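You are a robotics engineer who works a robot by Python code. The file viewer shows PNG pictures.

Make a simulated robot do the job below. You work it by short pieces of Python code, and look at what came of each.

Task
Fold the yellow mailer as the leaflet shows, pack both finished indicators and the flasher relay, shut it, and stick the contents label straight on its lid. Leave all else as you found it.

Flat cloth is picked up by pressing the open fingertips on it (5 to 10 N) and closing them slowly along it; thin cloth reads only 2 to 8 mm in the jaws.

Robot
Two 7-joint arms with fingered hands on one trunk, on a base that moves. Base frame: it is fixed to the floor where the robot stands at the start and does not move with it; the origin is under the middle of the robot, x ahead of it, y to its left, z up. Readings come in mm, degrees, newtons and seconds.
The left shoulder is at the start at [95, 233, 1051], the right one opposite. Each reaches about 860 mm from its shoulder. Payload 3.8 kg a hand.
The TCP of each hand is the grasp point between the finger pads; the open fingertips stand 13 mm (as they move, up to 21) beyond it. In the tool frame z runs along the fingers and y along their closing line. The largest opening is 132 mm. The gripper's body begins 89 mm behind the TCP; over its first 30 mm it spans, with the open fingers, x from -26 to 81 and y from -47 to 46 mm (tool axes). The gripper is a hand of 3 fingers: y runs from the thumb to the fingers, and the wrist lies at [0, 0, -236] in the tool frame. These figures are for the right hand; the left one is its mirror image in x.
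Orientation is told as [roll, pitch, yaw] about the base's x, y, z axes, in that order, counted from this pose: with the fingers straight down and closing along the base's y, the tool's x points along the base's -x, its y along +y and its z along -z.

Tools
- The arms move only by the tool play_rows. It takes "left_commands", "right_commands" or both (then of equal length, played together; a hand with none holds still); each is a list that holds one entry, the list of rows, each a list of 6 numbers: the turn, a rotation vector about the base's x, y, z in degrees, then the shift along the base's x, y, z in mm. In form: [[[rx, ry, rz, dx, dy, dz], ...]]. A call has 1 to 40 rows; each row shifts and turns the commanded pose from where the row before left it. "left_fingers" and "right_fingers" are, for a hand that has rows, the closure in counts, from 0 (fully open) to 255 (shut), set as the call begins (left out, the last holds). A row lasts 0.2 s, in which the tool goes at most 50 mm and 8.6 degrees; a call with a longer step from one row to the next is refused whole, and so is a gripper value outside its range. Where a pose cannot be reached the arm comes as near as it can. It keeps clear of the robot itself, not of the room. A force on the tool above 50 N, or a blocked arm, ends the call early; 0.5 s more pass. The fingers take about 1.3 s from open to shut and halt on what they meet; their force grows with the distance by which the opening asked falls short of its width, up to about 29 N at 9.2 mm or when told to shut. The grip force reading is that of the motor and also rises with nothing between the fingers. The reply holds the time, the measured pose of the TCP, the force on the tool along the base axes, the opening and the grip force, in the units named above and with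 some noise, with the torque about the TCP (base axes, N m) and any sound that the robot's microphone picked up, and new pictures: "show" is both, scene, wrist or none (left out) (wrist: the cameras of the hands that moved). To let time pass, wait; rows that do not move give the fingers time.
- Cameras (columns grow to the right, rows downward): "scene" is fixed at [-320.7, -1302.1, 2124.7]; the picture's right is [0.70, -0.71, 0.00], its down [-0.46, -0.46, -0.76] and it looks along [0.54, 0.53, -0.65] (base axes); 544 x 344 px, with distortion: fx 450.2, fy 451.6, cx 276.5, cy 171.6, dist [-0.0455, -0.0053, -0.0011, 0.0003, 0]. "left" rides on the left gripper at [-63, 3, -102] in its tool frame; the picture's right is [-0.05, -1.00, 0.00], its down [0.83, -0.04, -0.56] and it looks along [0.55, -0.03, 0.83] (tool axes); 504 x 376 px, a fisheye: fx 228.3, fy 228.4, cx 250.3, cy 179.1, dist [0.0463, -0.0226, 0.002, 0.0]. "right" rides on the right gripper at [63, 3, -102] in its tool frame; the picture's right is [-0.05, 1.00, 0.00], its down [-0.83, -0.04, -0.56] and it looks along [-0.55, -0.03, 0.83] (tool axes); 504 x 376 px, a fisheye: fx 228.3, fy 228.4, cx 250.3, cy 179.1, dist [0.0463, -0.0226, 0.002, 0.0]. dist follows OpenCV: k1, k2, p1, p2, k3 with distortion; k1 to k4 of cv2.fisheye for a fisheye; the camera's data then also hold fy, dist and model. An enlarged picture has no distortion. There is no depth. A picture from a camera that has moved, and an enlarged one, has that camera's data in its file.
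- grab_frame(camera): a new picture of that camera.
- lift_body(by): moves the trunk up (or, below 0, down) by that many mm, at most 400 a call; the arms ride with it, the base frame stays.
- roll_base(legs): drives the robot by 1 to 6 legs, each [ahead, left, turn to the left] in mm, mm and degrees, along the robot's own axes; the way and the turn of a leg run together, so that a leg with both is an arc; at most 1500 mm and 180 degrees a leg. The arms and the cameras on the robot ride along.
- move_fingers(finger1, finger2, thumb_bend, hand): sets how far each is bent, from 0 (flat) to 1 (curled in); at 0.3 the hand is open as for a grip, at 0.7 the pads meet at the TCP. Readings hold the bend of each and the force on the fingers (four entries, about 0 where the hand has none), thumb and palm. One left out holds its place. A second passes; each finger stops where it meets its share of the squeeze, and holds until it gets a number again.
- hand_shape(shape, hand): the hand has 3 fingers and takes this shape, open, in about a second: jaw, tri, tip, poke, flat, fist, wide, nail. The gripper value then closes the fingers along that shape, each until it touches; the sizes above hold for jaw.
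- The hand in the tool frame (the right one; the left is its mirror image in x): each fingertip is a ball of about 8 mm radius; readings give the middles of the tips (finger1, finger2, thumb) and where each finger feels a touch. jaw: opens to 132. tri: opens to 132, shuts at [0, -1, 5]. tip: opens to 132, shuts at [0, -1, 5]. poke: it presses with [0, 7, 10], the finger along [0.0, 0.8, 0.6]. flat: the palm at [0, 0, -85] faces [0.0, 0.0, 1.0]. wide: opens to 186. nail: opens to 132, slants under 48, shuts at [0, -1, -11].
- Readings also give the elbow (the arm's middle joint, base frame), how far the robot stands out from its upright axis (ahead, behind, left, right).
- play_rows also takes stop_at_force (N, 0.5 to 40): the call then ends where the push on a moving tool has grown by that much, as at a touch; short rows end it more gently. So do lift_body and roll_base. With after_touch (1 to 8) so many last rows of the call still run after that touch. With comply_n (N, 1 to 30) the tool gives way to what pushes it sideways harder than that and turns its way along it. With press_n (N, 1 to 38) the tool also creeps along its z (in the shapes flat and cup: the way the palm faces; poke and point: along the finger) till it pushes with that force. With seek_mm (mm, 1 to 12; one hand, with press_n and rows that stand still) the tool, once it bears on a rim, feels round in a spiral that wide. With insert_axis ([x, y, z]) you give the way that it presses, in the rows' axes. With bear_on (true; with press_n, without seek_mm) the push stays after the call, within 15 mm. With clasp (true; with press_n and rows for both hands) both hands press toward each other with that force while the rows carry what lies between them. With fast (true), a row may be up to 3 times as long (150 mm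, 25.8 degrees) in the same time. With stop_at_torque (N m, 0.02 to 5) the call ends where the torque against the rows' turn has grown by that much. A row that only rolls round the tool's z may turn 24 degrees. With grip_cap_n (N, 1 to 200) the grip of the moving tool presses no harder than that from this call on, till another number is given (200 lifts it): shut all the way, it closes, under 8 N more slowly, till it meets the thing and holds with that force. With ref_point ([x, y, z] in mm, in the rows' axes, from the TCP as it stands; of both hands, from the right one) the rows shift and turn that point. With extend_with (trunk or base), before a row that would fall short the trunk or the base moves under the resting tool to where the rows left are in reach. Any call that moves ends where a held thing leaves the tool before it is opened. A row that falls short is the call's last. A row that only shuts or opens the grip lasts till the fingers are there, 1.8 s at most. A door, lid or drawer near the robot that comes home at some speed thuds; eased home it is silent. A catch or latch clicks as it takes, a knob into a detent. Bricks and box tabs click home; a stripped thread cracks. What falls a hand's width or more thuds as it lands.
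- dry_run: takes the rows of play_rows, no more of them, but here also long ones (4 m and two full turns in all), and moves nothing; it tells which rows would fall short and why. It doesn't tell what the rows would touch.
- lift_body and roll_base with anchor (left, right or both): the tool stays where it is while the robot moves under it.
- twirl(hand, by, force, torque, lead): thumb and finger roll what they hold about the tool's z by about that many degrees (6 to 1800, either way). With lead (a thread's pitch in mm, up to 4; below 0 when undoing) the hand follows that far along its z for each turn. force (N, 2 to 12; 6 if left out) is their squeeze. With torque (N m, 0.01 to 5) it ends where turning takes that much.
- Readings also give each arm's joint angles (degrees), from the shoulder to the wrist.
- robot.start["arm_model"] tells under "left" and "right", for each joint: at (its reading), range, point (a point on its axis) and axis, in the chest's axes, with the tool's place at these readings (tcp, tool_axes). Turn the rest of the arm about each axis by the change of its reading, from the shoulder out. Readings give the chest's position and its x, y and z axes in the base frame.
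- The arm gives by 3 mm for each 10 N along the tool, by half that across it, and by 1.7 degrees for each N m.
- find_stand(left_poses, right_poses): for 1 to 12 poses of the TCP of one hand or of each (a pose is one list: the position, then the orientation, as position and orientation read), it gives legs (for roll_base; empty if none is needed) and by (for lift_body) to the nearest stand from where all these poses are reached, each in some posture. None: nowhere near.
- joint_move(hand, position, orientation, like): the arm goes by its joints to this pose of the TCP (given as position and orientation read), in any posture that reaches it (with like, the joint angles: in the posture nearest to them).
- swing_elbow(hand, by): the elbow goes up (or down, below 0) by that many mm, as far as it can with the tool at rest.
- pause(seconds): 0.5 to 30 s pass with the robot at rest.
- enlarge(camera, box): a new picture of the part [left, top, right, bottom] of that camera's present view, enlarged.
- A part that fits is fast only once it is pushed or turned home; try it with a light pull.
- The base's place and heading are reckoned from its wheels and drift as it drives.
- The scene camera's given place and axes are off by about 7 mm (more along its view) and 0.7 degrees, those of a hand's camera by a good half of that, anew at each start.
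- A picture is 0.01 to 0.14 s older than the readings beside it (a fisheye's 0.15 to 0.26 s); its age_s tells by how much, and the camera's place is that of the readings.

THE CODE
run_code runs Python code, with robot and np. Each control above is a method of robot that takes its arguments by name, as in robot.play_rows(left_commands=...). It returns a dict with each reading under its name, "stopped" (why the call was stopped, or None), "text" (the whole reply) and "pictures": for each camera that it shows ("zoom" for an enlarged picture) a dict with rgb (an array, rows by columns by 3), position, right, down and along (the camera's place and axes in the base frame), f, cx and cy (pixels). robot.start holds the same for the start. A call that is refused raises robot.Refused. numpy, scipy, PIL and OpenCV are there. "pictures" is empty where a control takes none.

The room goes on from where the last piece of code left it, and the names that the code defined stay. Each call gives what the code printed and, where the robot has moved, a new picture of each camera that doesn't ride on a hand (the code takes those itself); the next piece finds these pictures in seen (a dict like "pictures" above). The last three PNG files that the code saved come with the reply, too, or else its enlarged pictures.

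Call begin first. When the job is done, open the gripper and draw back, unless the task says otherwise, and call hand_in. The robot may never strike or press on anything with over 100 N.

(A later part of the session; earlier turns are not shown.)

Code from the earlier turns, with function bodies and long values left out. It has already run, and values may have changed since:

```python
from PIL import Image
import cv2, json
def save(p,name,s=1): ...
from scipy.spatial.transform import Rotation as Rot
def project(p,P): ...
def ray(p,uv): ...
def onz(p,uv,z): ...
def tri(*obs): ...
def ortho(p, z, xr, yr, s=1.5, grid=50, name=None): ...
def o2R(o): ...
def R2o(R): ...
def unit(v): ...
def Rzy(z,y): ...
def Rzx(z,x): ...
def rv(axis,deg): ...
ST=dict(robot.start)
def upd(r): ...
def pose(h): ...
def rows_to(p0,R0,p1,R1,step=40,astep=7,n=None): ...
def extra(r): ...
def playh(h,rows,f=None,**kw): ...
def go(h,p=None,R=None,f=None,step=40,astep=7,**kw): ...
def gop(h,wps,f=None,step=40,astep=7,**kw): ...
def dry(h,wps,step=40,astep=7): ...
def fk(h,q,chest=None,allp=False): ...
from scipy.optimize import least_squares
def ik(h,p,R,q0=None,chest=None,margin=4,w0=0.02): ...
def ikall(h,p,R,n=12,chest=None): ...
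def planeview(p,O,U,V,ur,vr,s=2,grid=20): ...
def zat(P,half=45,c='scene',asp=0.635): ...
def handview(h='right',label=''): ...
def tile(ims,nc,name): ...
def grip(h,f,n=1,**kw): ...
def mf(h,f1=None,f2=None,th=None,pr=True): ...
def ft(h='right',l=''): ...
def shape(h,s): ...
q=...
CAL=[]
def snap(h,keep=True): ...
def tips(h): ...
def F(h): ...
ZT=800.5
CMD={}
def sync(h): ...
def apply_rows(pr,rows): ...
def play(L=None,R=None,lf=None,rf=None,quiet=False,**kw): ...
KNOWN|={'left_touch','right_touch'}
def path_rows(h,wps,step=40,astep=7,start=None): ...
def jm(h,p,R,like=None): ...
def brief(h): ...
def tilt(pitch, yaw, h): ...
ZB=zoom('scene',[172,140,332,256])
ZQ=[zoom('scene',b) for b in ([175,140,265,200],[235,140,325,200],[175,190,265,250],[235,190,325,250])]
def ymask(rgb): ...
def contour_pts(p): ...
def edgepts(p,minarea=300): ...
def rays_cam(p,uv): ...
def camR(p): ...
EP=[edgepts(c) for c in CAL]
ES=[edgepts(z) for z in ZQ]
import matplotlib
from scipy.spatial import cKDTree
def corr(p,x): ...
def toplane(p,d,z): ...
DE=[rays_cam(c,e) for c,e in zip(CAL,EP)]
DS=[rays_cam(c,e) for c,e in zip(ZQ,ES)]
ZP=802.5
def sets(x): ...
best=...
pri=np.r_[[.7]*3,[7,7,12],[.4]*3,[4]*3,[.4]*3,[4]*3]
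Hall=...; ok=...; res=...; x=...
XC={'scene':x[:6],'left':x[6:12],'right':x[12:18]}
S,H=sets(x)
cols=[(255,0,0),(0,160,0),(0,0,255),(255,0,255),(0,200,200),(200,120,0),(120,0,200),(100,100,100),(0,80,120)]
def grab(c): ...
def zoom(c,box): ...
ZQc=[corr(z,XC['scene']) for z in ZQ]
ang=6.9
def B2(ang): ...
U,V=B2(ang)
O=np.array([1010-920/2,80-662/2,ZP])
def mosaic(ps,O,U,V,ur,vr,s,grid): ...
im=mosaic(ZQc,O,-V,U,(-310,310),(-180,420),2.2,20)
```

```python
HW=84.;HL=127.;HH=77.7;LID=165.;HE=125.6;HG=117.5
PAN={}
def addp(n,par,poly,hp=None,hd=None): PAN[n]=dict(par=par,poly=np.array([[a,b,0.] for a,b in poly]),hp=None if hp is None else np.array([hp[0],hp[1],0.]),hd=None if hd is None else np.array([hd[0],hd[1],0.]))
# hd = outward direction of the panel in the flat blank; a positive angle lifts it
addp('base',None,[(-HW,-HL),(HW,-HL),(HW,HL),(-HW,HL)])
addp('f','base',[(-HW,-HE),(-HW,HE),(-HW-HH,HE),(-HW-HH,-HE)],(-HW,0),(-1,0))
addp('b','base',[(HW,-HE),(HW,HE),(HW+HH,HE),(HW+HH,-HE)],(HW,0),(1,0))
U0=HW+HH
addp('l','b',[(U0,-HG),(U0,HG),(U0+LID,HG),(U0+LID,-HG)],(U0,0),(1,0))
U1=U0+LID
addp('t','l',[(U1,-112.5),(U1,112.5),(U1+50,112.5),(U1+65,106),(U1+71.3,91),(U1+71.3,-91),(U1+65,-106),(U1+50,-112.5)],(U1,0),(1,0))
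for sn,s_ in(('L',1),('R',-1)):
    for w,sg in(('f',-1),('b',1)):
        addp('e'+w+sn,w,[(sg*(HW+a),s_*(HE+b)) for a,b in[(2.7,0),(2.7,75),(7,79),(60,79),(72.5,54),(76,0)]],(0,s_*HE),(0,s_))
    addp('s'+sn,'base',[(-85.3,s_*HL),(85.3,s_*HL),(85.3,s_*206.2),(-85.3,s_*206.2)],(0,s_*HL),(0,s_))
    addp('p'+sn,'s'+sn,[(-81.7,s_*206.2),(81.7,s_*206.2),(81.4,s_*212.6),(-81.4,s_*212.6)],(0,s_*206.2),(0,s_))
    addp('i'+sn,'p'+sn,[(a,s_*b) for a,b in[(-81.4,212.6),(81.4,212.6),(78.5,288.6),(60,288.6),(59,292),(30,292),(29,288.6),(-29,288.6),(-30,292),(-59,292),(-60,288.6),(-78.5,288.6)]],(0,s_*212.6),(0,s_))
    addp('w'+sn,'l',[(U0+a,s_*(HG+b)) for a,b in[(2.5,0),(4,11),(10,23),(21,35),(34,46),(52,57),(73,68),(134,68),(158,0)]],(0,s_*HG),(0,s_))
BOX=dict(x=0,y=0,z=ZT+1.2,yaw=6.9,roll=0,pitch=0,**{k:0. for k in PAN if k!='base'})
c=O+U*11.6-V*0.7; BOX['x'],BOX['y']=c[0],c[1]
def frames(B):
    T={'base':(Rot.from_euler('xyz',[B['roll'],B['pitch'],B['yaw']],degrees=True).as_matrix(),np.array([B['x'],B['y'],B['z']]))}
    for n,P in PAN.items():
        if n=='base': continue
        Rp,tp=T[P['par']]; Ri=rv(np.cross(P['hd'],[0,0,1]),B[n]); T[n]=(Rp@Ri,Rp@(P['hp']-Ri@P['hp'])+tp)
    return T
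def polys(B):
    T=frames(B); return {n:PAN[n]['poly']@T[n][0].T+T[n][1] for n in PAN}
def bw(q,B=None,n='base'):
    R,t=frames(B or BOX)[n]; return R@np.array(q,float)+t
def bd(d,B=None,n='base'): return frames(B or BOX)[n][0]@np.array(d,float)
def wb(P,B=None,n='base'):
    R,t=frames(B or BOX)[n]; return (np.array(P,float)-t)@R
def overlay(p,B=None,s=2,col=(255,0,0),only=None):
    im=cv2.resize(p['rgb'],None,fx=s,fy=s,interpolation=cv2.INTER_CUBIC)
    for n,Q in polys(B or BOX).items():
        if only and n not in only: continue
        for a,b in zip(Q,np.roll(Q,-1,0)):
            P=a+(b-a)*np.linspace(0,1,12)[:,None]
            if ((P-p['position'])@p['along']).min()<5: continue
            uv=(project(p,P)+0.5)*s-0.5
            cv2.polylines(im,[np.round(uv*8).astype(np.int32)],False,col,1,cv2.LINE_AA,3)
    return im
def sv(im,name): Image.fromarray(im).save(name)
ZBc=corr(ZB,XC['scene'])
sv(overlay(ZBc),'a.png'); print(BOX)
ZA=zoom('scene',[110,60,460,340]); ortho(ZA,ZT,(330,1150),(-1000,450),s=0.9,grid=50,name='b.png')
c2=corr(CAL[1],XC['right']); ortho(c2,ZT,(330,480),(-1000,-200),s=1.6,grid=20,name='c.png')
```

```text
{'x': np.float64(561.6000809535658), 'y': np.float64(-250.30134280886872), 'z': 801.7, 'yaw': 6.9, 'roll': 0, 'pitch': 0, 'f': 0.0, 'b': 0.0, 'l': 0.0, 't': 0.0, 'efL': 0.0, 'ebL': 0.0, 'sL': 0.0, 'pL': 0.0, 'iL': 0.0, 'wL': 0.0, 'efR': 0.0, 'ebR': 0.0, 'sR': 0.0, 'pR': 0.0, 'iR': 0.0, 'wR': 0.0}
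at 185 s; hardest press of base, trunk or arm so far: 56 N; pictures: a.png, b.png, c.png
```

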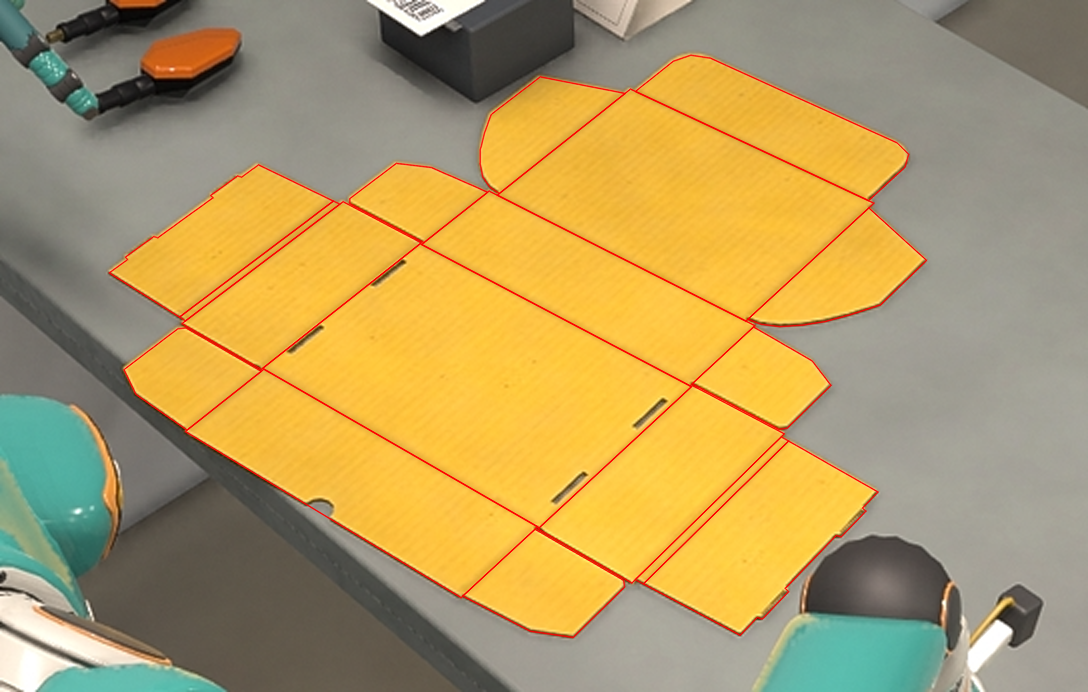

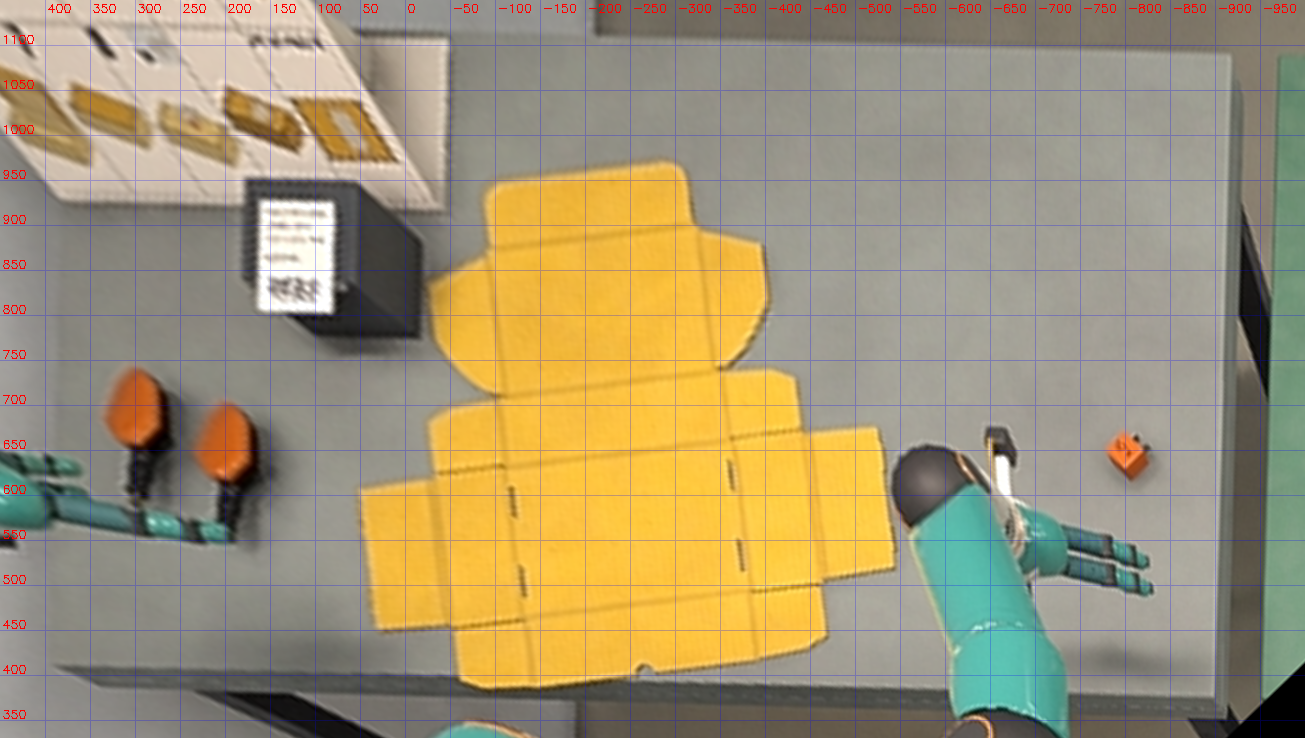

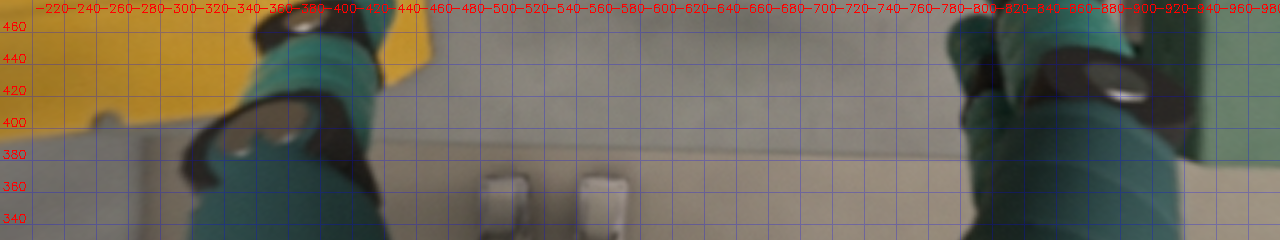

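```python
def xedge(y): return 393+0.0235*(y+350)
JT={0:([(57,-47),(69,-15),(74,5)],[(-60,-47),(-73,-15),(-75,4)]),128:([(54,-45),(49,-11),(39,5)],[(-61,-47),(-49,-15),(-42,4)]),
    200:([(46,-42),(34,-9),(22,5)],[(-52,-43),(-34,-14),(-24,4)]),235:([(42,-40),(28,-7),(11,4)],[(-46,-41),(-24,-14),(-10,3)]),255:([(34,-38),(19,-6),(3,4)],[(-40,-39),(-18,-13),(-2,2)])}
def jawpts(f):
    ks=sorted(JT); A=np.array([JT[k] for k in ks],float)
    return np.array([[[np.interp(f,ks,A[:,i,j,k]) for k in range(2)] for j in range(3)] for i in range(2)])
def handspheres(h,f=0,ft_=None):
    m=1 if h=='right' else -1; J=jawpts(f); J2=jawpts(f if ft_ is None else ft_); out=[]; names=[]
    def cap(a,b,r,nm):
        a=np.array(a,float);b=np.array(b,float); n=max(2,int(np.linalg.norm(b-a)/5)+1)
        for t in np.linspace(0,1,n): out.append(np.r_[a+(b-a)*t,r]); names.append(nm)
    for nm,xx,ch in(('f1',12*m,[(28,-88)]+list(J[0])),('f2',-12*m,[(28,-88)]+list(J[0])),('th',0,[(-30,-88)]+list(J2[1]))):
        for k,r in enumerate((9.5,8.5,8)): cap((xx,*ch[k]),(xx,*ch[k+1]),r,nm+'abc'[k])
    for zz in(-110,-128): cap((0,-22,zz),(0,22,zz),26,'palm')
    cap((0,0,-150),(0,0,-200),38,'wrist'); out.append(np.array([0,0,-236,46.])); names.append('wrist')
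    cap((66*m,3,-100),(72*m,3,-122),16,'cam'); cap((25*m,3,-125),(66*m,3,-115),9,'cam'); cap((-36*m,0,-112),(-36*m,0,-140),10,'lamp')
    return np.array(out),np.array(names)
def poly_dist(P,n,T):
    R,t=T[n]; q=(P-t)@R; poly=PAN[n]['poly'][:,:2]; a=poly; b=np.roll(poly,-1,0); e=b-a
    w=q[:,None,:2]-a; tt=np.clip((w*e).sum(-1)/(e*e).sum(-1),0,1); d2=np.linalg.norm(w-tt[...,None]*e,axis=-1).min(1)
    cr=e[:,0]*w[...,1]-e[:,1]*w[...,0]
    cond=((a[:,1]>q[:,None,1])!=(b[:,1]>q[:,None,1]))&((cr>0)==(e[:,1]>0))
    ins=cond.sum(1)%2==1
    return np.hypot(np.where(ins,0,d2),q[:,2])
def worldsph(h,p,R,f,ft_=None):
    S,nm=handspheres(h,f,ft_); return S[:,:3]@R.T+p,S[:,3],nm
def clear(h,p,R,f,B=None,thr=6,other=None,ft_=None,skip=()):
    P,r,nm=worldsph(h,np.asarray(p,float),R,f,ft_); T=frames(B or BOX); out=[]
    for n in PAN:
        if n in skip: continue
        d=poly_dist(P,n,T)-r-1
        for k in sorted(set(nm[d<thr])): out.append((n,str(k),round(float(d[nm==k].min()),1)))
    dx=np.maximum(xedge(P[:,1])-P[:,0],0); dz=P[:,2]-ZT; dz2=np.where(dz>0,dz,np.minimum(dz+35,0)); d=np.where((dx==0)&(dz<0)&(dz>-35),dz,np.hypot(dx,dz2))-r
    for k in sorted(set(nm[d<thr])): out.append(('table',str(k),round(float(d[nm==k].min()),1)))
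    if other is not None:
        P2,r2,n2=worldsph(*other); D=np.linalg.norm(P[:,None]-P2,axis=-1)-r[:,None]-r2; i,j=np.unravel_index(D.argmin(),D.shape)
        if D[i,j]<40: out.append(('hand',str(nm[i]+'-'+n2[j]),round(float(D[i,j]),1)))
    return ' '.join('%s/%s:%g'%o for o in out)
def dry(h,wps,start=None,pr=True):
    p,R=CMD[h]; rows=[]
    for q,Q in wps:
        q=p if q is None else np.asarray(q,float); Q=R if Q is None else Q
        rows+=rows_to(p,R,q,Q,n=1); p,R=q,Q
    r=robot.dry_run(**{h+'_commands':[rows]})
    t=r['text'].split('\n')[0]
    if pr: print(t)
    return t.startswith('every')
def touch(h,d=(0,0,-1),dist=30,f=2.5,step=2,**kw):
    return playh(h,[list(np.r_[0,0,0,unit(d)*step])]*int(np.ceil(dist/step)),stop_at_force=f,**kw)
R1=tilt(8,6.9,'left'); P1=bw((0,0,0))
R2=tilt(8,-1.35,'left'); P2=np.array([489,-350,P1[2]])
dry('left',[(P1+(0,0,60),R1),(P1+(0,0,14),R1),(P2+(0,0,14),R2)])
go('left',P1+(0,0,60),R1,f=0); go('left',P1+(0,0,22),R1)
touch('left',dist=16); print(tips('left'))
```

```text
every row is in reach
L p [ 560.3 -250.2  862.6] err [-1.3  0.1  0.9] o [ 0.  -8.1  6.9] F [ 0.3  0.7 -0.9] w 132.0 ff [0.1, 0.0, 0.0, 0.0, 0.0, 0.0] q [86, 38, -76, 77, -103, 78, -25]
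L p [ 560.6 -248.2  824.1] err [-1.   2.1  0.4] o [-0.1 -8.1  6.8] F [ 0.8 -0.4 -0.6] w 132.0 ff [0.0, 0.0, 0.0, 0.1, 0.0, 0.0] q [83, 36, -78, 75, -105, 74, -25]
STOPPED stopped in row 6 (left hand): the force on the tool changed by as much as was asked; the commanded pose now lies on the row's line, as far along as the tool got
L p [ 562.5 -249.2  816.2] err [0. 0. 0.] o [ 0.  -8.1  6.7] F [0.3 0.  0.8] w 132.1 ff [0.1, 1.2, 0.0, 0.1, 0.0, 0.0] q [82, 35, -78, 74, -105, 74, -26]
[[ 566.7 -174.7  812.8]
 [ 542.8 -175.9  808.9]
 [ 572.2 -323.9  811.8]]
at 190 s; hardest press of base, trunk or arm so far: 56 N; pictures: scene
```

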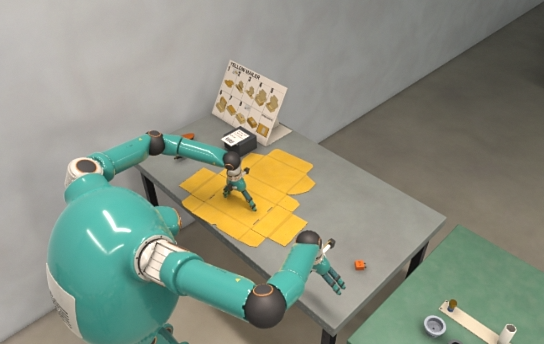

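```python
Rl=rv(bd((1,0,0)),1.1)@R1
go('left',CMD['left'][0]+(0,0,-1),Rl)
r=playh('left',[[0]*6]*6,press_n=8); print(tips('left'))
p,R=CMD['left']; d=P2-P1; n=12
r=playh('left',[[0,0,-8.25/n,d[0]/n,d[1]/n,0]]*n+[[0]*6]*2,press_n=8); print(tips('left'))
B=dict(BOX,x=489,y=-350,yaw=-1.35)
def look(B=None,half=85,s=2,c=None,name='a.png',ov=True):
    B=B or BOX; z=zat(bw((60,0,30),B) if c is None else c,half)
    sv(overlay(z,B,s) if ov else cv2.resize(z['rgb'],None,fx=s,fy=s,interpolation=cv2.INTER_CUBIC),name); return z
Z=look(B)
```

```text
L p [ 561.4 -249.   816.7] err [-1.1  0.2  1.5] o [ 1.2 -7.7  7. ] F [-0.1 -0.3  2.7] w 132.1 ff [0.0, 0.2, 0.0, 0.0, 1.9, 0.0] q [82, 35, -78, 73, -105, 75, -25]
L p [ 562.3 -250.3  815. ] err [0. 0. 0.] o [ 0.7 -8.   7. ] F [-1.4  0.3  6.5] w 131.9 ff [0.0, 2.7, 0.1, 0.0, 5.8, 0.0] q [82, 34, -78, 72, -105, 74, -26]
[[ 566.  -175.7  812.5]
 [ 541.9 -177.   809. ]
 [ 571.9 -324.3  809.8]]
L p [ 491.5 -347.5  815.6] err [0. 0. 0.] o [ 0.6 -8.1 -0.9] F [2.1 2.3 9.7] w 129.7 ff [0.1, 4.0, 0.0, 0.1, 5.6, 0.1] q [84, 27, -80, 82, -109, 77, -15]
[[ 505.5 -274.2  812.9]
 [ 481.2 -273.3  810.2]
 [ 490.2 -422.7  811.6]]
at 195 s; hardest press of base, trunk or arm so far: 56 N; pictures: scene, a.png
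```

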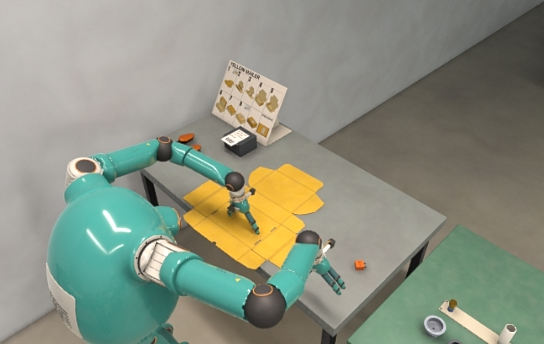

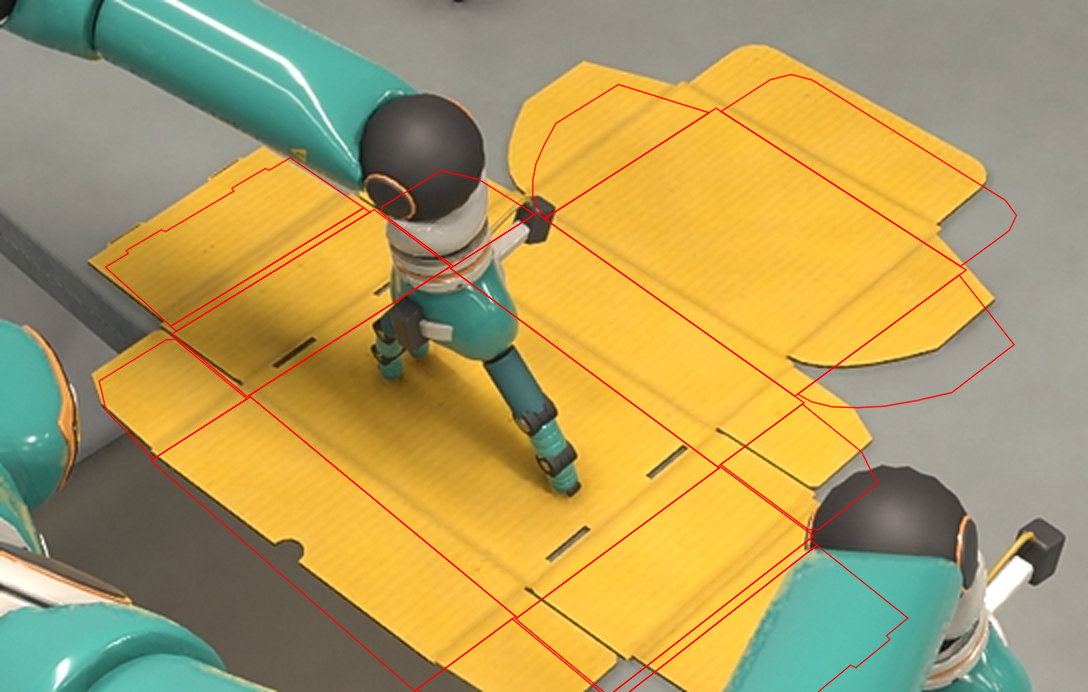

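```python
def edgepts2(p,minarea=100,s=2,step=5):
    rgb=p['rgb']; a=cv2.GaussianBlur(rgb.astype(np.float32),(0,0),0.7)
    sat=((a[...,0]+a[...,1])/2-a[...,2])/((a[...,0]+a[...,1])/2+25)
    hsv=cv2.cvtColor(rgb,cv2.COLOR_RGB2HSV)
    core=(hsv[...,0]>=16)&(hsv[...,0]<=28)&(hsv[...,1]>130)&(hsv[...,2]>70)
    near=cv2.dilate(cv2.morphologyEx(core.astype(np.uint8),cv2.MORPH_OPEN,np.ones((3,3),np.uint8)),np.ones((5,5),np.uint8))>0
    lev=np.median(sat[core])
    big=cv2.resize(np.where(near,sat,0).astype(np.float32),None,fx=s,fy=s,interpolation=cv2.INTER_LINEAR)>lev*0.58
    cs,hi=cv2.findContours(big.astype(np.uint8),cv2.RETR_LIST,cv2.CHAIN_APPROX_NONE)
    cs=[c for c in cs if cv2.contourArea(c)>minarea*s*s*3]
    pts=np.concatenate([c[:,0] for c in cs]).astype(float)[::step]; pts=(pts+0.5)/s-0.5
    bad=((a[...,1]>a[...,0]+10)|(a.max(-1)<75)|(a.min(-1)>190)).astype(np.uint8)
    bad=cv2.morphologyEx(bad,cv2.MORPH_OPEN,np.ones((4,4),np.uint8)); bad[[0,-1],:]=1; bad[:,[0,-1]]=1
    bad=cv2.dilate(bad,np.ones((9,9),np.uint8))
    ok=bad[np.clip(np.round(pts[:,1]).astype(int),0,rgb.shape[0]-1),np.clip(np.round(pts[:,0]).astype(int),0,rgb.shape[1]-1)]==0
    return pts[ok]
def segs(B,p):
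    A=[];Bb=[]
    for n,Q in polys(B).items():
        Q2=np.roll(Q,-1,0)
        if p.get('model')=='fisheye':
            for k in range(4): A.append(Q+(Q2-Q)*k/4); Bb.append(Q+(Q2-Q)*(k+1)/4)
        else: A.append(Q); Bb.append(Q2)
    return project(p,np.concatenate(A)),project(p,np.concatenate(Bb))
def segd(E,a,b):
    e=b-a; w=E[:,None]-a; t=np.clip((w*e).sum(-1)/((e*e).sum(-1)+1e-9),0,1)
    return np.linalg.norm(w-t[...,None]*e,axis=-1).min(1)
def vert(B,n,k):
    return bw(PAN[n]['poly'][k] if np.isscalar(k) else (k[0],k[1],0),B,n)
def fit(B,keys,pics=(),pts=(),scales=(12,5,2),pw=5,pr=True):
    B=dict(B); E=[edgepts2(p) for p in pics]; x0=np.array([B[k] for k in keys],float)
    mm=[np.linalg.norm(bw((0,0,0),B)-p['position'])/p['f'] for p in pics]
    def res(x):
        b=dict(B); b.update(zip(keys,x)); o=[segd(e,*segs(b,p))*m for e,p,m in zip(E,pics,mm)]
        for p,n,k,uv in pts:
            X=vert(b,n,k); d=(project(p,X)-uv)*np.linalg.norm(X-p['position'])/p['f']; o+= [d]*pw
        return np.concatenate(o+[(x-x0)*0.003])
    x=x0.copy()
    for sc in scales: x=least_squares(res,x,loss='cauchy' if pics else 'linear',f_scale=sc,diff_step=None,x_scale=1.0,max_nfev=25).x
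    B.update(zip(keys,map(float,x))); r=np.abs(res(x)[:-len(keys)])
    if pr: print({k:round(B[k],1) for k in keys},'median res %.2f, inliers %.2f'%(np.median(r),(r<2.5).mean()))
    return B
BOX=fit(dict(B,x=502,y=-335,yaw=3),['x','y','yaw'],[Z]); sv(overlay(Z),'a.png')
```

```text
{'x': 501.3, 'y': -332.9, 'yaw': 2.2} median res 0.60, inliers 0.90
at 195 s; hardest press of base, trunk or arm so far: 56 N; pictures: a.png
```

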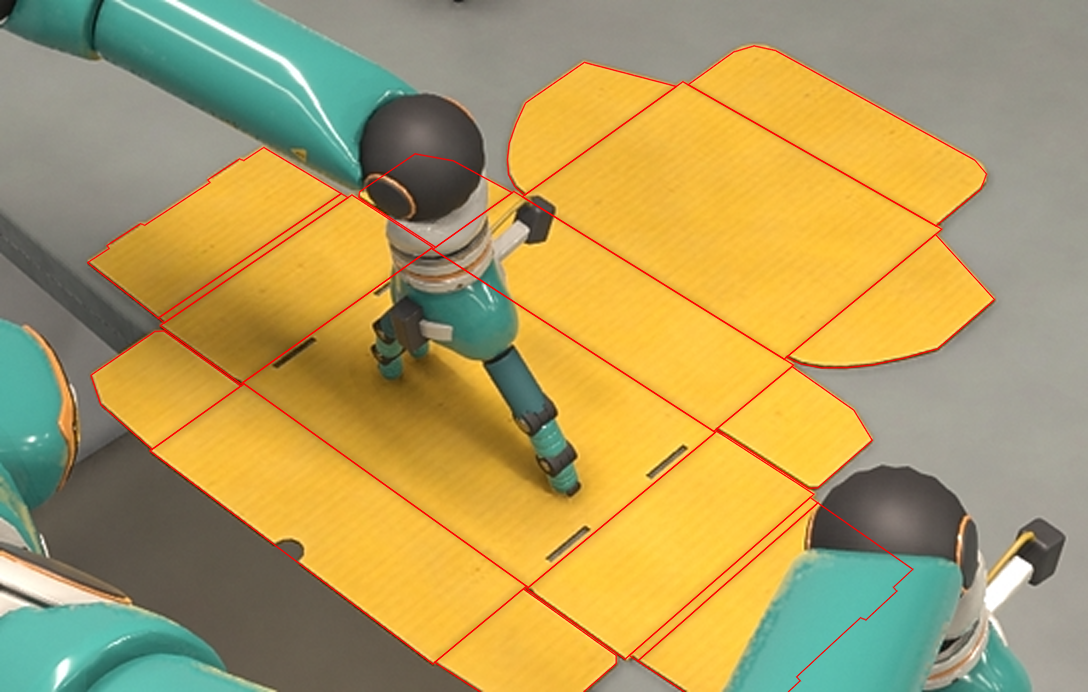

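```python
def hold(h,P,R,f=0,N=8,above=25,bear=False):
    # press the fingertips on a flat spot P
    S,nm=handspheres(h,f); low=((S[:,:3]@R.T)[:,2]-S[:,3]).min()
    Pt=np.array([P[0],P[1],P[2]-low])
    gop(h,[(Pt+(0,0,above),R),(Pt+(0,0,5),R)],f=f,quiet=True)
    touch(h,dist=12,quiet=True)
    kw=dict(bear_on=True) if bear else {}
    return playh(h,[[0]*6]*6,press_n=N,**kw)
go('left',pose('left')[0]+(0,0,20),quiet=True)
Rl=rv(bd((1,0,0)),0.5)@tilt(3,2.2,'left')
hold('left',bw((42,0,1)),Rl,f=20)
n=6; r=playh('left',[[0,0,-4.5/n,-14/n,-8/n,0]]*n+[[0]*6]*2,press_n=10,bear_on=True)
Z=look(); BOX=fit(dict(BOX,x=489,y=-338,yaw=-1),['x','y','yaw'],[Z]); sv(overlay(Z),'a.png')
def pushpose(h,n,ang,R,rho,along,f=235,B=None,gap=0,side=-1,tip='f1c',parts=('f1b','f1c','f2b','f2c','thb','thc')):
    b=dict(B or BOX); b[n]=ang; Rn,tn=frames(b)[n]; P=PAN[n]
    e=Rn@P['hd']; ax=Rn@np.abs(np.cross(P['hd'],[0,0,1])); N=Rn[:,2]*side; hp=Rn@P['hp']+tn
    S,nm=handspheres(h,f); W=S[:,:3]@R.T; t=W[nm==tip][-1] if tip!='tcp' else R@np.array([0,0,4.])
    p=hp+e*rho+ax*along-t
    ext=((P['poly']-P['hp'])@P['hd']).max()
    m=np.isin(nm,parts)&(((W+p-hp)@e)<ext+2)
    d=((W+p-hp)@N-S[:,3]-1)[m].min()
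    return p+N*(gap-d),b
def pf(a): return tilt(np.interp(a,[0,30,90,150],[90,88,68,40]),42,'right')
for a in (-12,0,15,30,45,60,75,90,105,120,135,150):
    p,b=pushpose('right','f',a,pf(a),56,-25)
    q,e1,e2=ik('right',p,pf(a),q0=[25,51,-47,123,31,-31,105] if a<0 else q)
    print(a,p,q,round(e1),clear('right',p,pf(a),235,b,other=('left',*pose('left'),20)),'|',clear('left',*pose('left'),20,b,skip=('base',),thr=10))
```

```text
STOPPED stopped in row 3 (left hand): the force on the tool changed by as much as was asked; the commanded pose now lies on the row's line, as far along as the tool got
L p [ 541.6 -333.9  816.1] err [0. 0. 0.] o [ 0.3 -2.9  1.4] F [-1.1 -0.8  6.9] w 122.4 ff [0.0, 2.6, 0.0, 0.0, 5.7, 0.0] q [85, 23, -78, 63, -101, 78, -30]
   >> left_still pressing with: 10
L p [ 529.7 -339.   817.1] err [0. 0. 0.] o [ 0.3 -3.2 -2.3] F [2.9 2.2 9.8] w 121.2 ff [0.0, 3.8, 0.1, 0.0, 6.6, 0.1] q [85, 23, -78, 66, -102, 77, -31]
{'x': 499.4, 'y': -333.6, 'yaw': 2.1} median res 0.53, inliers 0.90
-12 [ 353.8 -358.   765.9] [ -1.1  24.7 -42.8  99.4  17.9  15.4  82.9] 0 f/f1a:-2.9 f/f1b:-0 f/f1c:3.4 | table/f1c:4.6 table/f2c:3.3 table/thc:4.2
0 [ 350.  -358.1  780.2] [ -2.4  25.1 -42.1 103.1  17.9  12.9  82.4] 0 f/f1a:-1 f/f1b:0 f/f1c:0.5 | table/f1c:4.6 table/f2c:3.3 table/thc:4.2
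15 [ 349.1 -358.3  794.3] [ -3.6  25.3 -40.9 107.3  18.    8.5  82.1] 0 f/f1a:2.7 f/f1b:0 f/f1c:0.5 | table/f1c:4.6 table/f2c:3.3 table/thc:4.2
30 [ 351.7 -358.3  808.3] [ -4.1  25.3 -39.7 110.9  18.1   4.   82. ] 0 f/f1b:0 f/f1c:0.5 | table/f1c:4.6 table/f2c:3.3 table/thc:4.2
45 [ 356.7 -358.8  821.2] [ -4.6  24.5 -37.1 117.1  17.7  -7.7  82.5] 0 f/f1b:-0 f/f1c:0.5 | table/f1c:4.6 table/f2c:3.3 table/thc:4.2
60 [ 365.  -359.1  832.8] [ -3.6  23.2 -34.8 122.   17.  -19.5  83.9] 0 f/f1b:-0 f/f1c:0.5 | table/f1c:4.6 table/f2c:3.3 table/thc:4.2
75 [ 376.4 -359.3  842.1] [ -0.9  21.8 -33.  125.3  16.6 -31.   85.7] 0 f/f1b:-0 f/f1c:0.5 | table/f1c:4.6 table/f2c:3.3 table/thc:4.2
90 [ 390.3 -359.4  848.1] [  3.3  20.6 -31.6 126.8  16.8 -41.6  87.8] 0 f/f1b:-0 f/f1c:0.5 | table/f1c:4.6 table/f2c:3.3 table/thc:4.2
105 [ 405.4 -359.6  850.2] [  9.3  19.4 -30.4 127.1  17.5 -54.5  90.4] 0 f/f1b:0 f/f1c:0.5 f/f2b:3.2 f/f2c:3.7 | table/f1c:4.6 table/f2c:3.3 table/thc:4.2
120 [ 420.5 -359.6  847.9] [ 15.8  18.2 -29.6 125.3  19.  -65.4  92.4] 0 f/f1b:0.3 f/f1c:0.8 f/f2b:-0 f/f2c:0.5 | table/f1c:4.6 table/f2c:3.3 table/thc:4.2
135 [ 431.4 -359.8  844.1] [ 21.8  17.1 -29.2 122.6  20.6 -75.   94.1] 0 f/f1b:5 f/f1c:3.5 f/f2b:1.5 f/f2c:0 | table/f1c:4.6 table/f2c:3.3 table/thc:4.2
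150 [ 441.  -359.8  838.3] [ 27.4  15.9 -29.1 118.6  22.5 -83.1  95.3] 0 f/f2b:4.1 f/f2c:0 hand/cam-lamp:36.7 | table/f1c:4.6 table/f2c:3.3 table/thc:4.2
at 202 s; hardest press of base, trunk or arm so far: 56 N; pictures: scene, a.png
```

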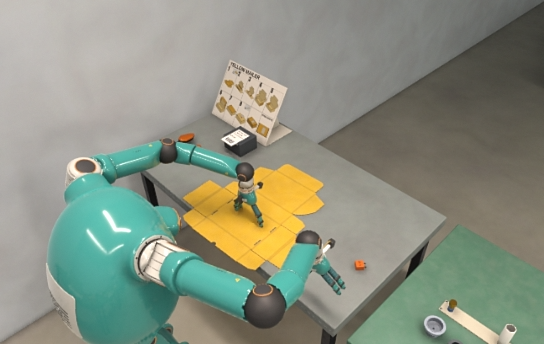

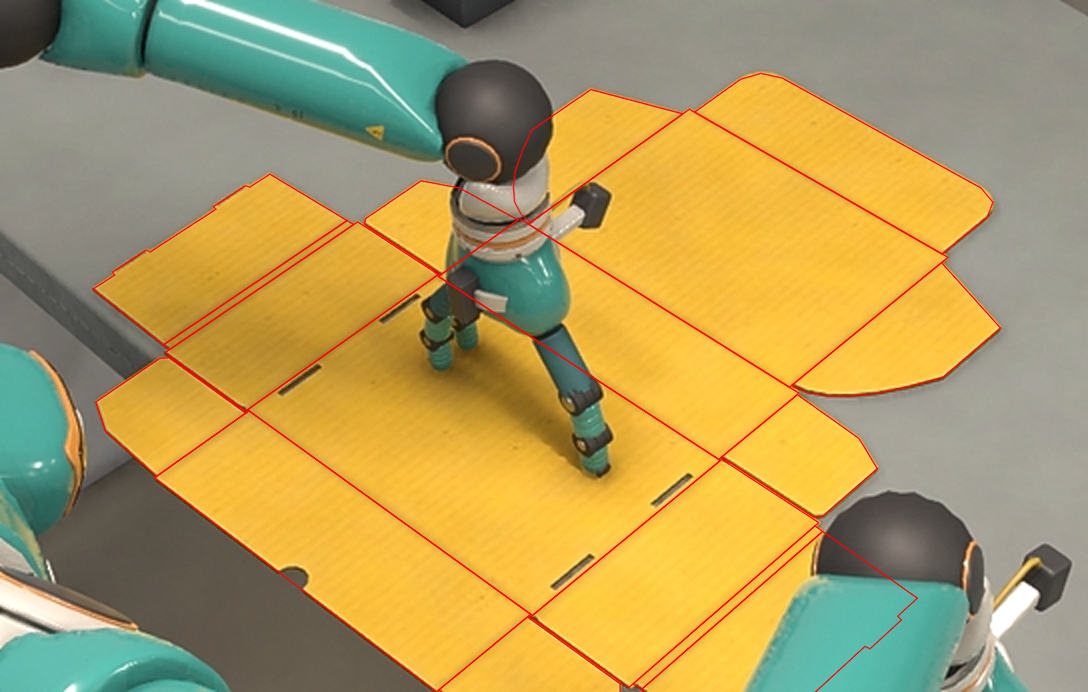

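```python
JT[-100]=([(64,-53),(87,-28),(101,-12)],[(-66,-53),(-88,-28),(-101,-13)])
go('left',pose('left')[0]+(0,0,20),quiet=True)
shape('left','wide'); grip('left',25,quiet=True); print(ST['left_fingertips'])
def hold(h,P,R,N=8,above=25,bear=False):
    # press the fingertips (as now bent) on a flat spot P
    low=(np.array(ST[h+'_fingertips'])@R.T)[:,2].min()-8
    Pt=np.array([P[0],P[1],P[2]-low])
    gop(h,[(Pt+(0,0,above),R),(Pt+(0,0,4),R)],quiet=True)
    touch(h,dist=12,quiet=True)
    kw=dict(bear_on=True) if bear else {}
    return playh(h,[[0]*6]*6,press_n=N,**kw)
Rl=tilt(3,2.2,'left')
hold('left',bw((40,0,1)),Rl,N=12,bear=True); print(tips('left'))
p,b=pushpose('right','f',-14,pf(-14),58,-25)
pre=p+np.array([-90,-130,0])
print(p,pre)
dry('right',[((300,-620,900),tilt(60,30,'right')),(pre,pf(-14)),(p,pf(-14))])
```

```text
[[-11.7, 91.8, -5.6], [12.1, 92.3, -5.8], [-0.6, -91.6, -7.8]]
STOPPED stopped in row 3 (left hand): the force on the tool changed by as much as was asked; the commanded pose now lies on the row's line, as far along as the tool got
   >> left_still pressing with: 12
L p [ 538.2 -333.7  801. ] err [0. 0. 0.] o [ 0.3 -2.7  1.6] F [-1.   0.7 10.3] w 169.5 ff [1.6, 3.5, 0.0, 0.0, 6.2, 0.0] q [84, 22, -78, 62, -101, 76, -30]
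[[ 546.5 -242.8  808.7]
 [ 523.7 -242.   808.8]
 [ 540.5 -426.7  809.2]]
[ 352.8 -358.   763.2] [ 262.8 -488.   763.2]
right hand would fall short: row 1 (row 1: joint 4, 5 at its end (1 is at the shoulder); short by 46.0 mm and 10.0 degrees; another posture of the arm reaches the last pose; with extend_with the robot looks for a place from which the rows are in reach)
at 208 s; hardest press of base, trunk or arm so far: 56 N; pictures: scene
```

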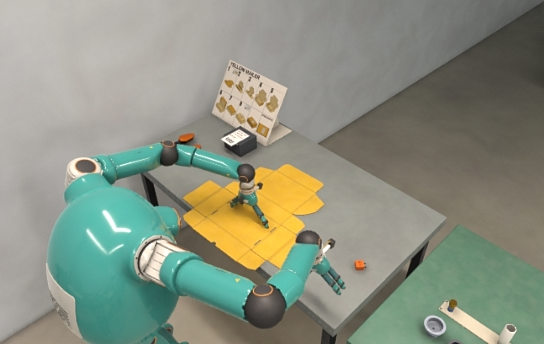

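```python
def dryl(h,wps,step=40,astep=7):
    rows=path_rows(h,wps,step,astep)
    if len(rows)>40: 
        return dry(h,wps)
    t=robot.dry_run(**{h+'_commands':[rows]})['text'].split('\n')[0]; print(len(rows),t[:330]); return t.startswith('every')
arc=[(pushpose('right','f',a,pf(a),58,-25)[0],pf(a)) for a in range(0,136,15)]
w0=[((310,-700,860),tilt(35,30,'right')),((300,-600,790),tilt(60,42,'right')),((290,-460,763),pf(-14)),(p,pf(-14))]
dry('right',w0+arc)
print(ST['right_joint angles'])
q=ST['right_joint angles']
for P,Rr in w0+arc:
    q,e1,e2=ik('right',np.array(P,float),Rr,q0=q); print(q,round(e1),fk('right',q,allp=True)[2][3])
```

```text
every row is in reach
[48.1, 106.6, -50.8, 116.5, -91.2, 53.8, -59.0]
[  38.   113.2  -75.1  138.8 -157.9   14.4  -29.4] 0 [  40.6 -896.8 1276.6]
[ -17.3   71.8  -25.7  125.7 -160.     1.6  -68. ] 0 [ -49.9 -892.7 1069.7]
[ -10.5   40.8  -41.9  104.8 -160.   -27.8  -93.7] 0 [ -71.4 -786.1  926.7]
[  -0.7   24.8  -43.5   98.7 -160.   -16.1  -99.1] 0 [ -24.9 -707.8  872.5]
[  -2.4   25.2  -42.6  103.2 -160.   -13.   -99.7] 0 [ -34.5 -710.7  874.8]
[  -3.7   25.4  -41.2  107.5 -159.9   -8.6 -100.2] 0 [ -41.4 -711.8  876.4]
[  -4.3   25.2  -39.8  111.2 -159.8   -3.9 -100.3] 0 [ -44.4 -711.6  876.9]
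[  -5.1   23.9  -36.8  117.4 -160.     8.1 -100.4] 0 [ -48.9 -705.8  875.4]
[  -4.5   21.7  -33.9  122.3 -160.    20.4 -100.3] 0 [ -45.2 -695.5  870.9]
[  -2.4   18.9  -31.1  125.5 -160.    32.4 -100.1] 0 [ -32.7 -681.6  864.5]
[   0.9   15.9  -28.5  126.9 -160.    43.8  -99.9] 0 [ -12.4 -665.7  858.2]
[   4.6    8.8  -23.8  126.9 -160.    58.8 -103.6] 0 [   9.1 -627.7  850.7]
[  16.    17.9  -29.   125.1 -160.    65.8  -88.4] 1 [  78.  -671.   865.1]
[  21.9   16.4  -28.9  122.3 -159.5   75.4  -86.3] 0 [ 111.7 -659.3  870.8]
at 208 s; hardest press of base, trunk or arm so far: 56 N; pictures: scene
```

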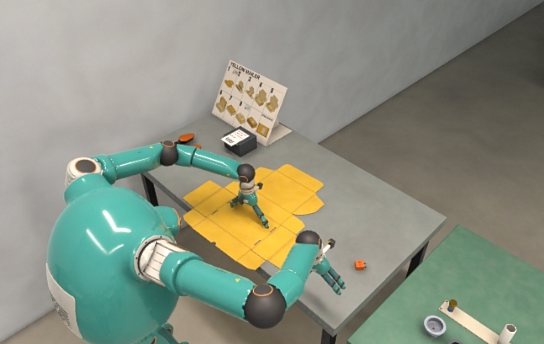

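```python
gop('right',w0[:1],f=235); gop('right',w0[1:],step=30)
def fold(h,n,angs,Rf,rho,along,f=235,hold_rows=3,pr=True,step=8,astep=4,**kw):
    out=[]
    for grp in angs:
        wps=[(pushpose(h,n,a,Rf(a),rho(a) if callable(rho) else rho,along,f,**kw)[0],Rf(a)) for a in np.atleast_1d(grp)]
        r=playh(h,path_rows(h,wps,step,astep)+[[0]*6]*hold_rows,quiet=True)
        o='left' if h=='right' else 'right'
        if pr: print(np.atleast_1d(grp)[-1],'F',F(h),'ff',ST[h+'_finger forces'],'err',pose(h)[0]-CMD[h][0],'other F',F(o))
        if r['stopped'] or np.linalg.norm(F(h))>20: return False
    return True
fold('right','f',[-5,5,10,20,30,45,60],pf,58,-25)
Z=look(dict(BOX,f=60))
```

```text
>> left_still pressing with: 12
R p [ 309.5 -700.   858.2] err [-0.5  0.  -1.8] o [  -0.2   35.1 -149.9] F [0.  1.  0.6] w 50.5 ff [0.0, 0.0, 0.0, 0.0, 0.0, 0.0] q [33, 113, -70, 138, -160, 14, -28]
   >> left_still pressing with: 12 | right hand out of reach, approached as far as the arm can: row 1 (row 1: joint 5 at its end (1 is at the shoulder); short by 19.0 mm and 5.0 degrees)
R p [ 309.4 -695.4  856.3] err [0. 0. 0.] o [   0.    35.8 -149.4] F [0.8 0.6 1.1] w 10.0 ff [0.0, 0.1, 0.0, 0.1, 0.0, 0.1] q [34, 112, -72, 138, -165, 14, -23]
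   >> left_still pressing with: 12 | right hand out of reach, approached as far as the arm can: row 1 (row 1: joint 5 at its end (1 is at the shoulder); short by 7.0 mm and 1.0 degrees)
   >> left_still pressing with: 12 | right hand out of reach, approached as far as the arm can: row 1 (row 1: joint 5 at its end (1 is at the shoulder); short by 7.0 mm and 1.0 degrees)
-5 F [-1.  -0.5  0.4] ff [0.0, 0.0, 0.0, 0.0, 0.1, 0.0] err [0. 0. 0.] other F [-0.7  0.9 12.6]
   >> left_still pressing with: 12 | right hand out of reach, approached as far as the arm can: row 1 (row 1: joint 5 at its end (1 is at the shoulder); short by 7.0 mm and 1.0 degrees)
   >> left_still pressing with: 12 | right hand out of reach, approached as far as the arm can: row 1 (row 1: joint 5 at its end (1 is at the shoulder); short by 7.0 mm and 1.0 degrees)
5 F [ 0.1 -0.4  0.1] ff [0.1, 0.0, 0.1, 0.1, 0.0, 0.0] err [0. 0. 0.] other F [ 0.2 -0.3 10.9]
   >> left_still pressing with: 12 | right hand out of reach, approached as far as the arm can: row 1 (row 1: joint 5 at its end (1 is at the shoulder); short by 7.0 mm and 1.0 degrees)
   >> left_still pressing with: 12 | right hand out of reach, approached as far as the arm can: row 1 (row 1: joint 5 at its end (1 is at the shoulder); short by 7.0 mm and 1.0 degrees)
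10 F [ 0.5 -0.2 -0.1] ff [0.1, 0.0, 0.1, 0.0, 0.0, 0.1] err [0. 0. 0.] other F [-1.1 -0.4 10.8]
   >> left_still pressing with: 12 | right hand out of reach, approached as far as the arm can: row 1 (row 1: joint 5 at its end (1 is at the shoulder); short by 4.0 mm and 1.0 degrees)
   >> left_still pressing with: 12
20 F [-0.1 -0.2 -0. ] ff [0.0, 0.0, 0.0, 0.0, 0.0, 0.0] err [2.1 0.3 1.9] other F [ 0.4  0.1 12.1]
   >> left_still pressing with: 12
   >> left_still pressing with: 12
30 F [-1.5 -7.4 13.2] ff [0.0, 13.0, 0.0, 0.0, 0.1, 0.1] err [ 2.5 -3.5  8.1] other F [ 1.2  1.2 12.4]
   >> left_still pressing with: 12
45 F [-0.  -0.1  0. ] ff [0.1, 0.0, 0.0, 0.0, 0.0, 0.0] err [ 2.1 -0.2  0.6] other F [-0.2  0.2 11.5]
   >> left_still pressing with: 12
60 F [ 0.2 -0.4 -0.1] ff [0.1, 0.0, 0.0, 0.0, 0.0, 0.0] err [ 1.6 -1.1  0.8] other F [-0.   0.5 11.3]
at 231 s; hardest press of base, trunk or arm so far: 56 N; pictures: scene, a.png
```

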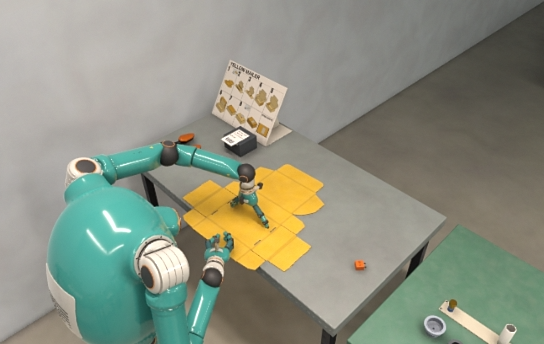

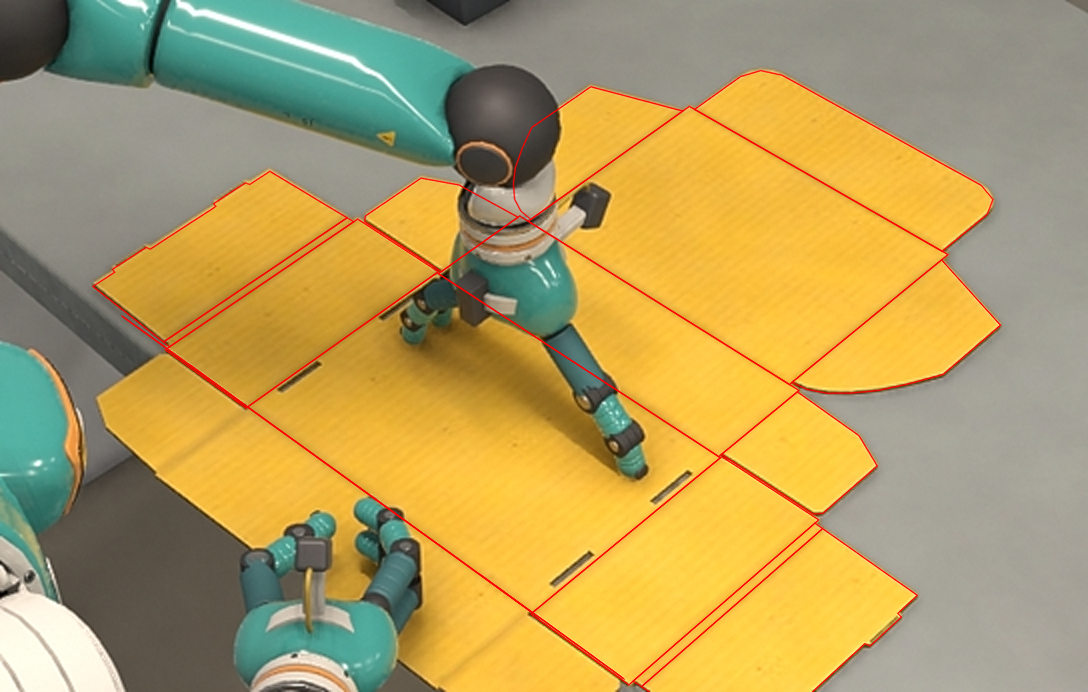

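```python
class Halt(Exception): pass
KNOWN|={'left_still pressing with','right_still pressing with'}
def play(L=None,R=None,lf=None,rf=None,quiet=False,**kw):
    n=max(len(L or []),len(R or []))
    if L is not None: L=[list(map(float,x)) for x in L]+[[0.]*6]*(n-len(L))
    if R is not None: R=[list(map(float,x)) for x in R]+[[0.]*6]*(n-len(R))
    for i in range(0,n,40):
        a=dict(kw)
        if L is not None:
            a['left_commands']=[L[i:i+40]]
            if lf is not None: a['left_fingers']=int(lf)
        if R is not None:
            a['right_commands']=[R[i:i+40]]
            if rf is not None: a['right_fingers']=int(rf)
        for k in ('left_mean force','right_mean force','left_touch','right_touch'): ST.pop(k,None)
        r=upd(robot.play_rows(**a)); short='out of reach' in r['text'] or 'short by' in r['text']
        for h,X in(('left',L),('right',R)):
            if X is not None:
                if r['stopped'] or 'press_n' in kw or 'comply_n' in kw or short: sync(h)
                else: CMD[h]=apply_rows(CMD[h],X[i:i+40])
        asked=r['stopped'] and 'as much as was asked' in r['stopped']
        if asked:
            if not quiet: print('touch:',r['stopped'][:30])
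            break
        extra(r)
        if r['stopped'] or short:
            for h,X in(('left',L),('right',R)):
                if X is not None: brief(h)
            raise Halt(r['stopped'] or 'short')
    if not quiet:
        if L is not None: brief('left')
        if R is not None: brief('right')
    return r
gop('right',[((300,-430,835),pf(45)),((290,-440,790),pf(0)),((295,-430,758),pf(-14))],step=25,astep=5)
Z=look(half=70,c=bw((-40,0,0)))
b=fit(BOX,['x','y','yaw','f','efL','efR'],[Z]); sv(overlay(Z,b),'a.png')
```

```text
R p [ 296.5 -430.4  760.4] err [ 1.5 -0.4  2.4] o [ 46.6  90.  -91.4] F [-0.7  0.4  0.3] w 9.8 ff [0.1, 0.0, 0.0, 0.0, 0.0, 0.0] q [-4, 41, -51, 104, -141, -29, -111]
{'x': 499.6, 'y': -333.5, 'yaw': 2.0, 'f': -1.3, 'efL': 1.1, 'efR': 0.7} median res 0.35, inliers 0.89
at 234 s; hardest press of base, trunk or arm so far: 56 N; pictures: scene, a.png
```

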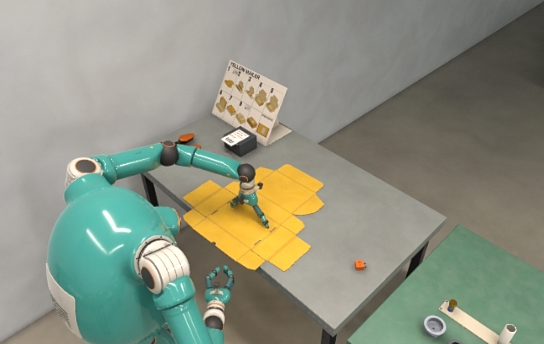

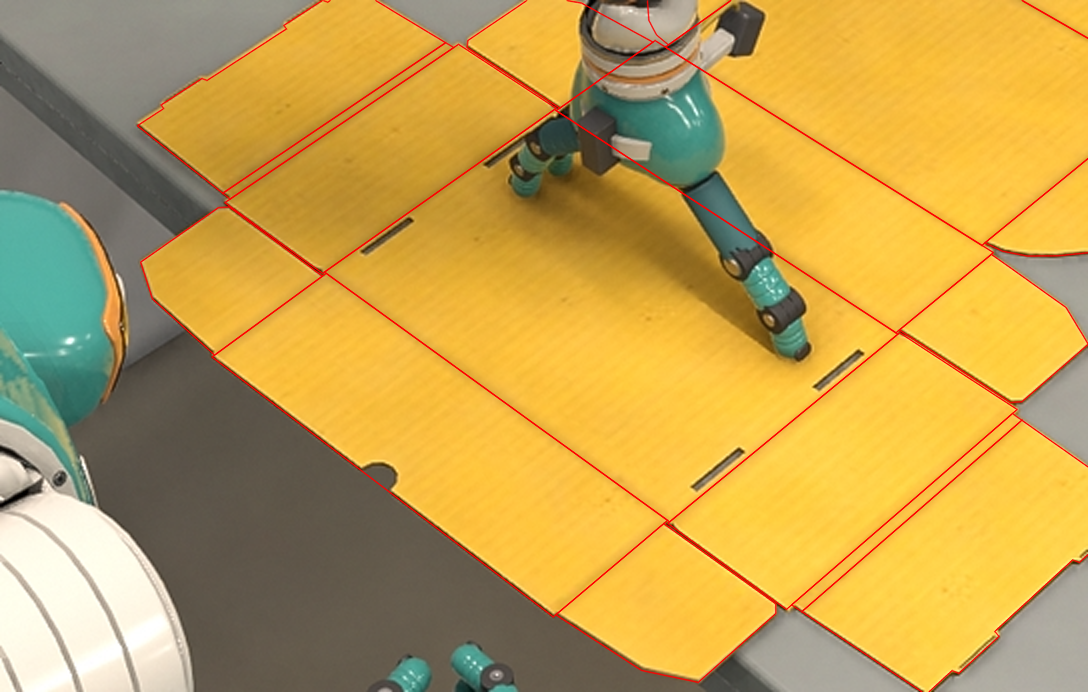

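```python
p,b=pushpose('right','f',-14,pf(-14),58,-25)
arc=[(pushpose('right','f',a,pf(a),58,-25)[0],pf(a)) for a in range(0,136,15)]
assert dry('right',[(p,pf(-14))]+arc)
go('right',p,pf(-14),step=20)
fold('right','f',[-5,5,10,20,30,45,60],pf,58,-25)
Z=look(dict(BOX,f=60),half=70,c=bw((-40,0,0)))
```

```text
every row is in reach
R p [ 353.9 -358.   763.6] err [1.1 0.  0.4] o [  22.6   89.8 -115.5] F [0.1 0.4 0.1] w 9.8 ff [0.0, 0.0, 0.1, 0.1, 0.0, 0.0] q [3, 28, -49, 99, -139, -19, -116]
-5 F [0.1 0.1 0.4] ff [0.0, 0.1, 0.0, 0.1, 0.1, 0.1] err [1.8 0.2 1.3] other F [-0.2  0.4 12.3]
5 F [ 0.4 -0.1 -2.3] ff [2.1, 0.0, 0.0, 0.0, 0.1, 0.1] err [ 1.1 -0.2  0.9] other F [-0.3  0.6 11.8]
10 F [ 0.9 -0.1 -3.1] ff [3.1, 0.1, 0.0, 0.0, 0.0, 0.0] err [1.4 0.  0.3] other F [-0.4  0.4 12.6]
20 F [-0.2 -0.7 -3.7] ff [3.4, 0.1, 0.1, 0.0, 0.1, 0.0] err [ 1.6 -0.8  0.2] other F [ 0.8 -0.3 13.4]
30 F [-1.6 -1.7 -3.6] ff [3.9, 0.0, 0.1, 0.0, 0.0, 0.0] err [ 1.2 -0.1 -1.8] other F [ 2.7 -0.1 13. ]
45 F [-4.4 -0.8 -3.9] ff [4.5, 0.0, 0.0, 0.0, 0.0, 0.1] err [-0.2  0.6 -0.3] other F [ 3.1  0.2 13.6]
60 F [-5.8 -0.  -4.2] ff [5.9, 0.1, 0.0, 0.1, 0.0, 0.0] err [ 0.7  0.9 -0.3] other F [ 4.7 -0.2 14.3]
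at 245 s; hardest press of base, trunk or arm so far: 56 N; pictures: scene, a.png
```

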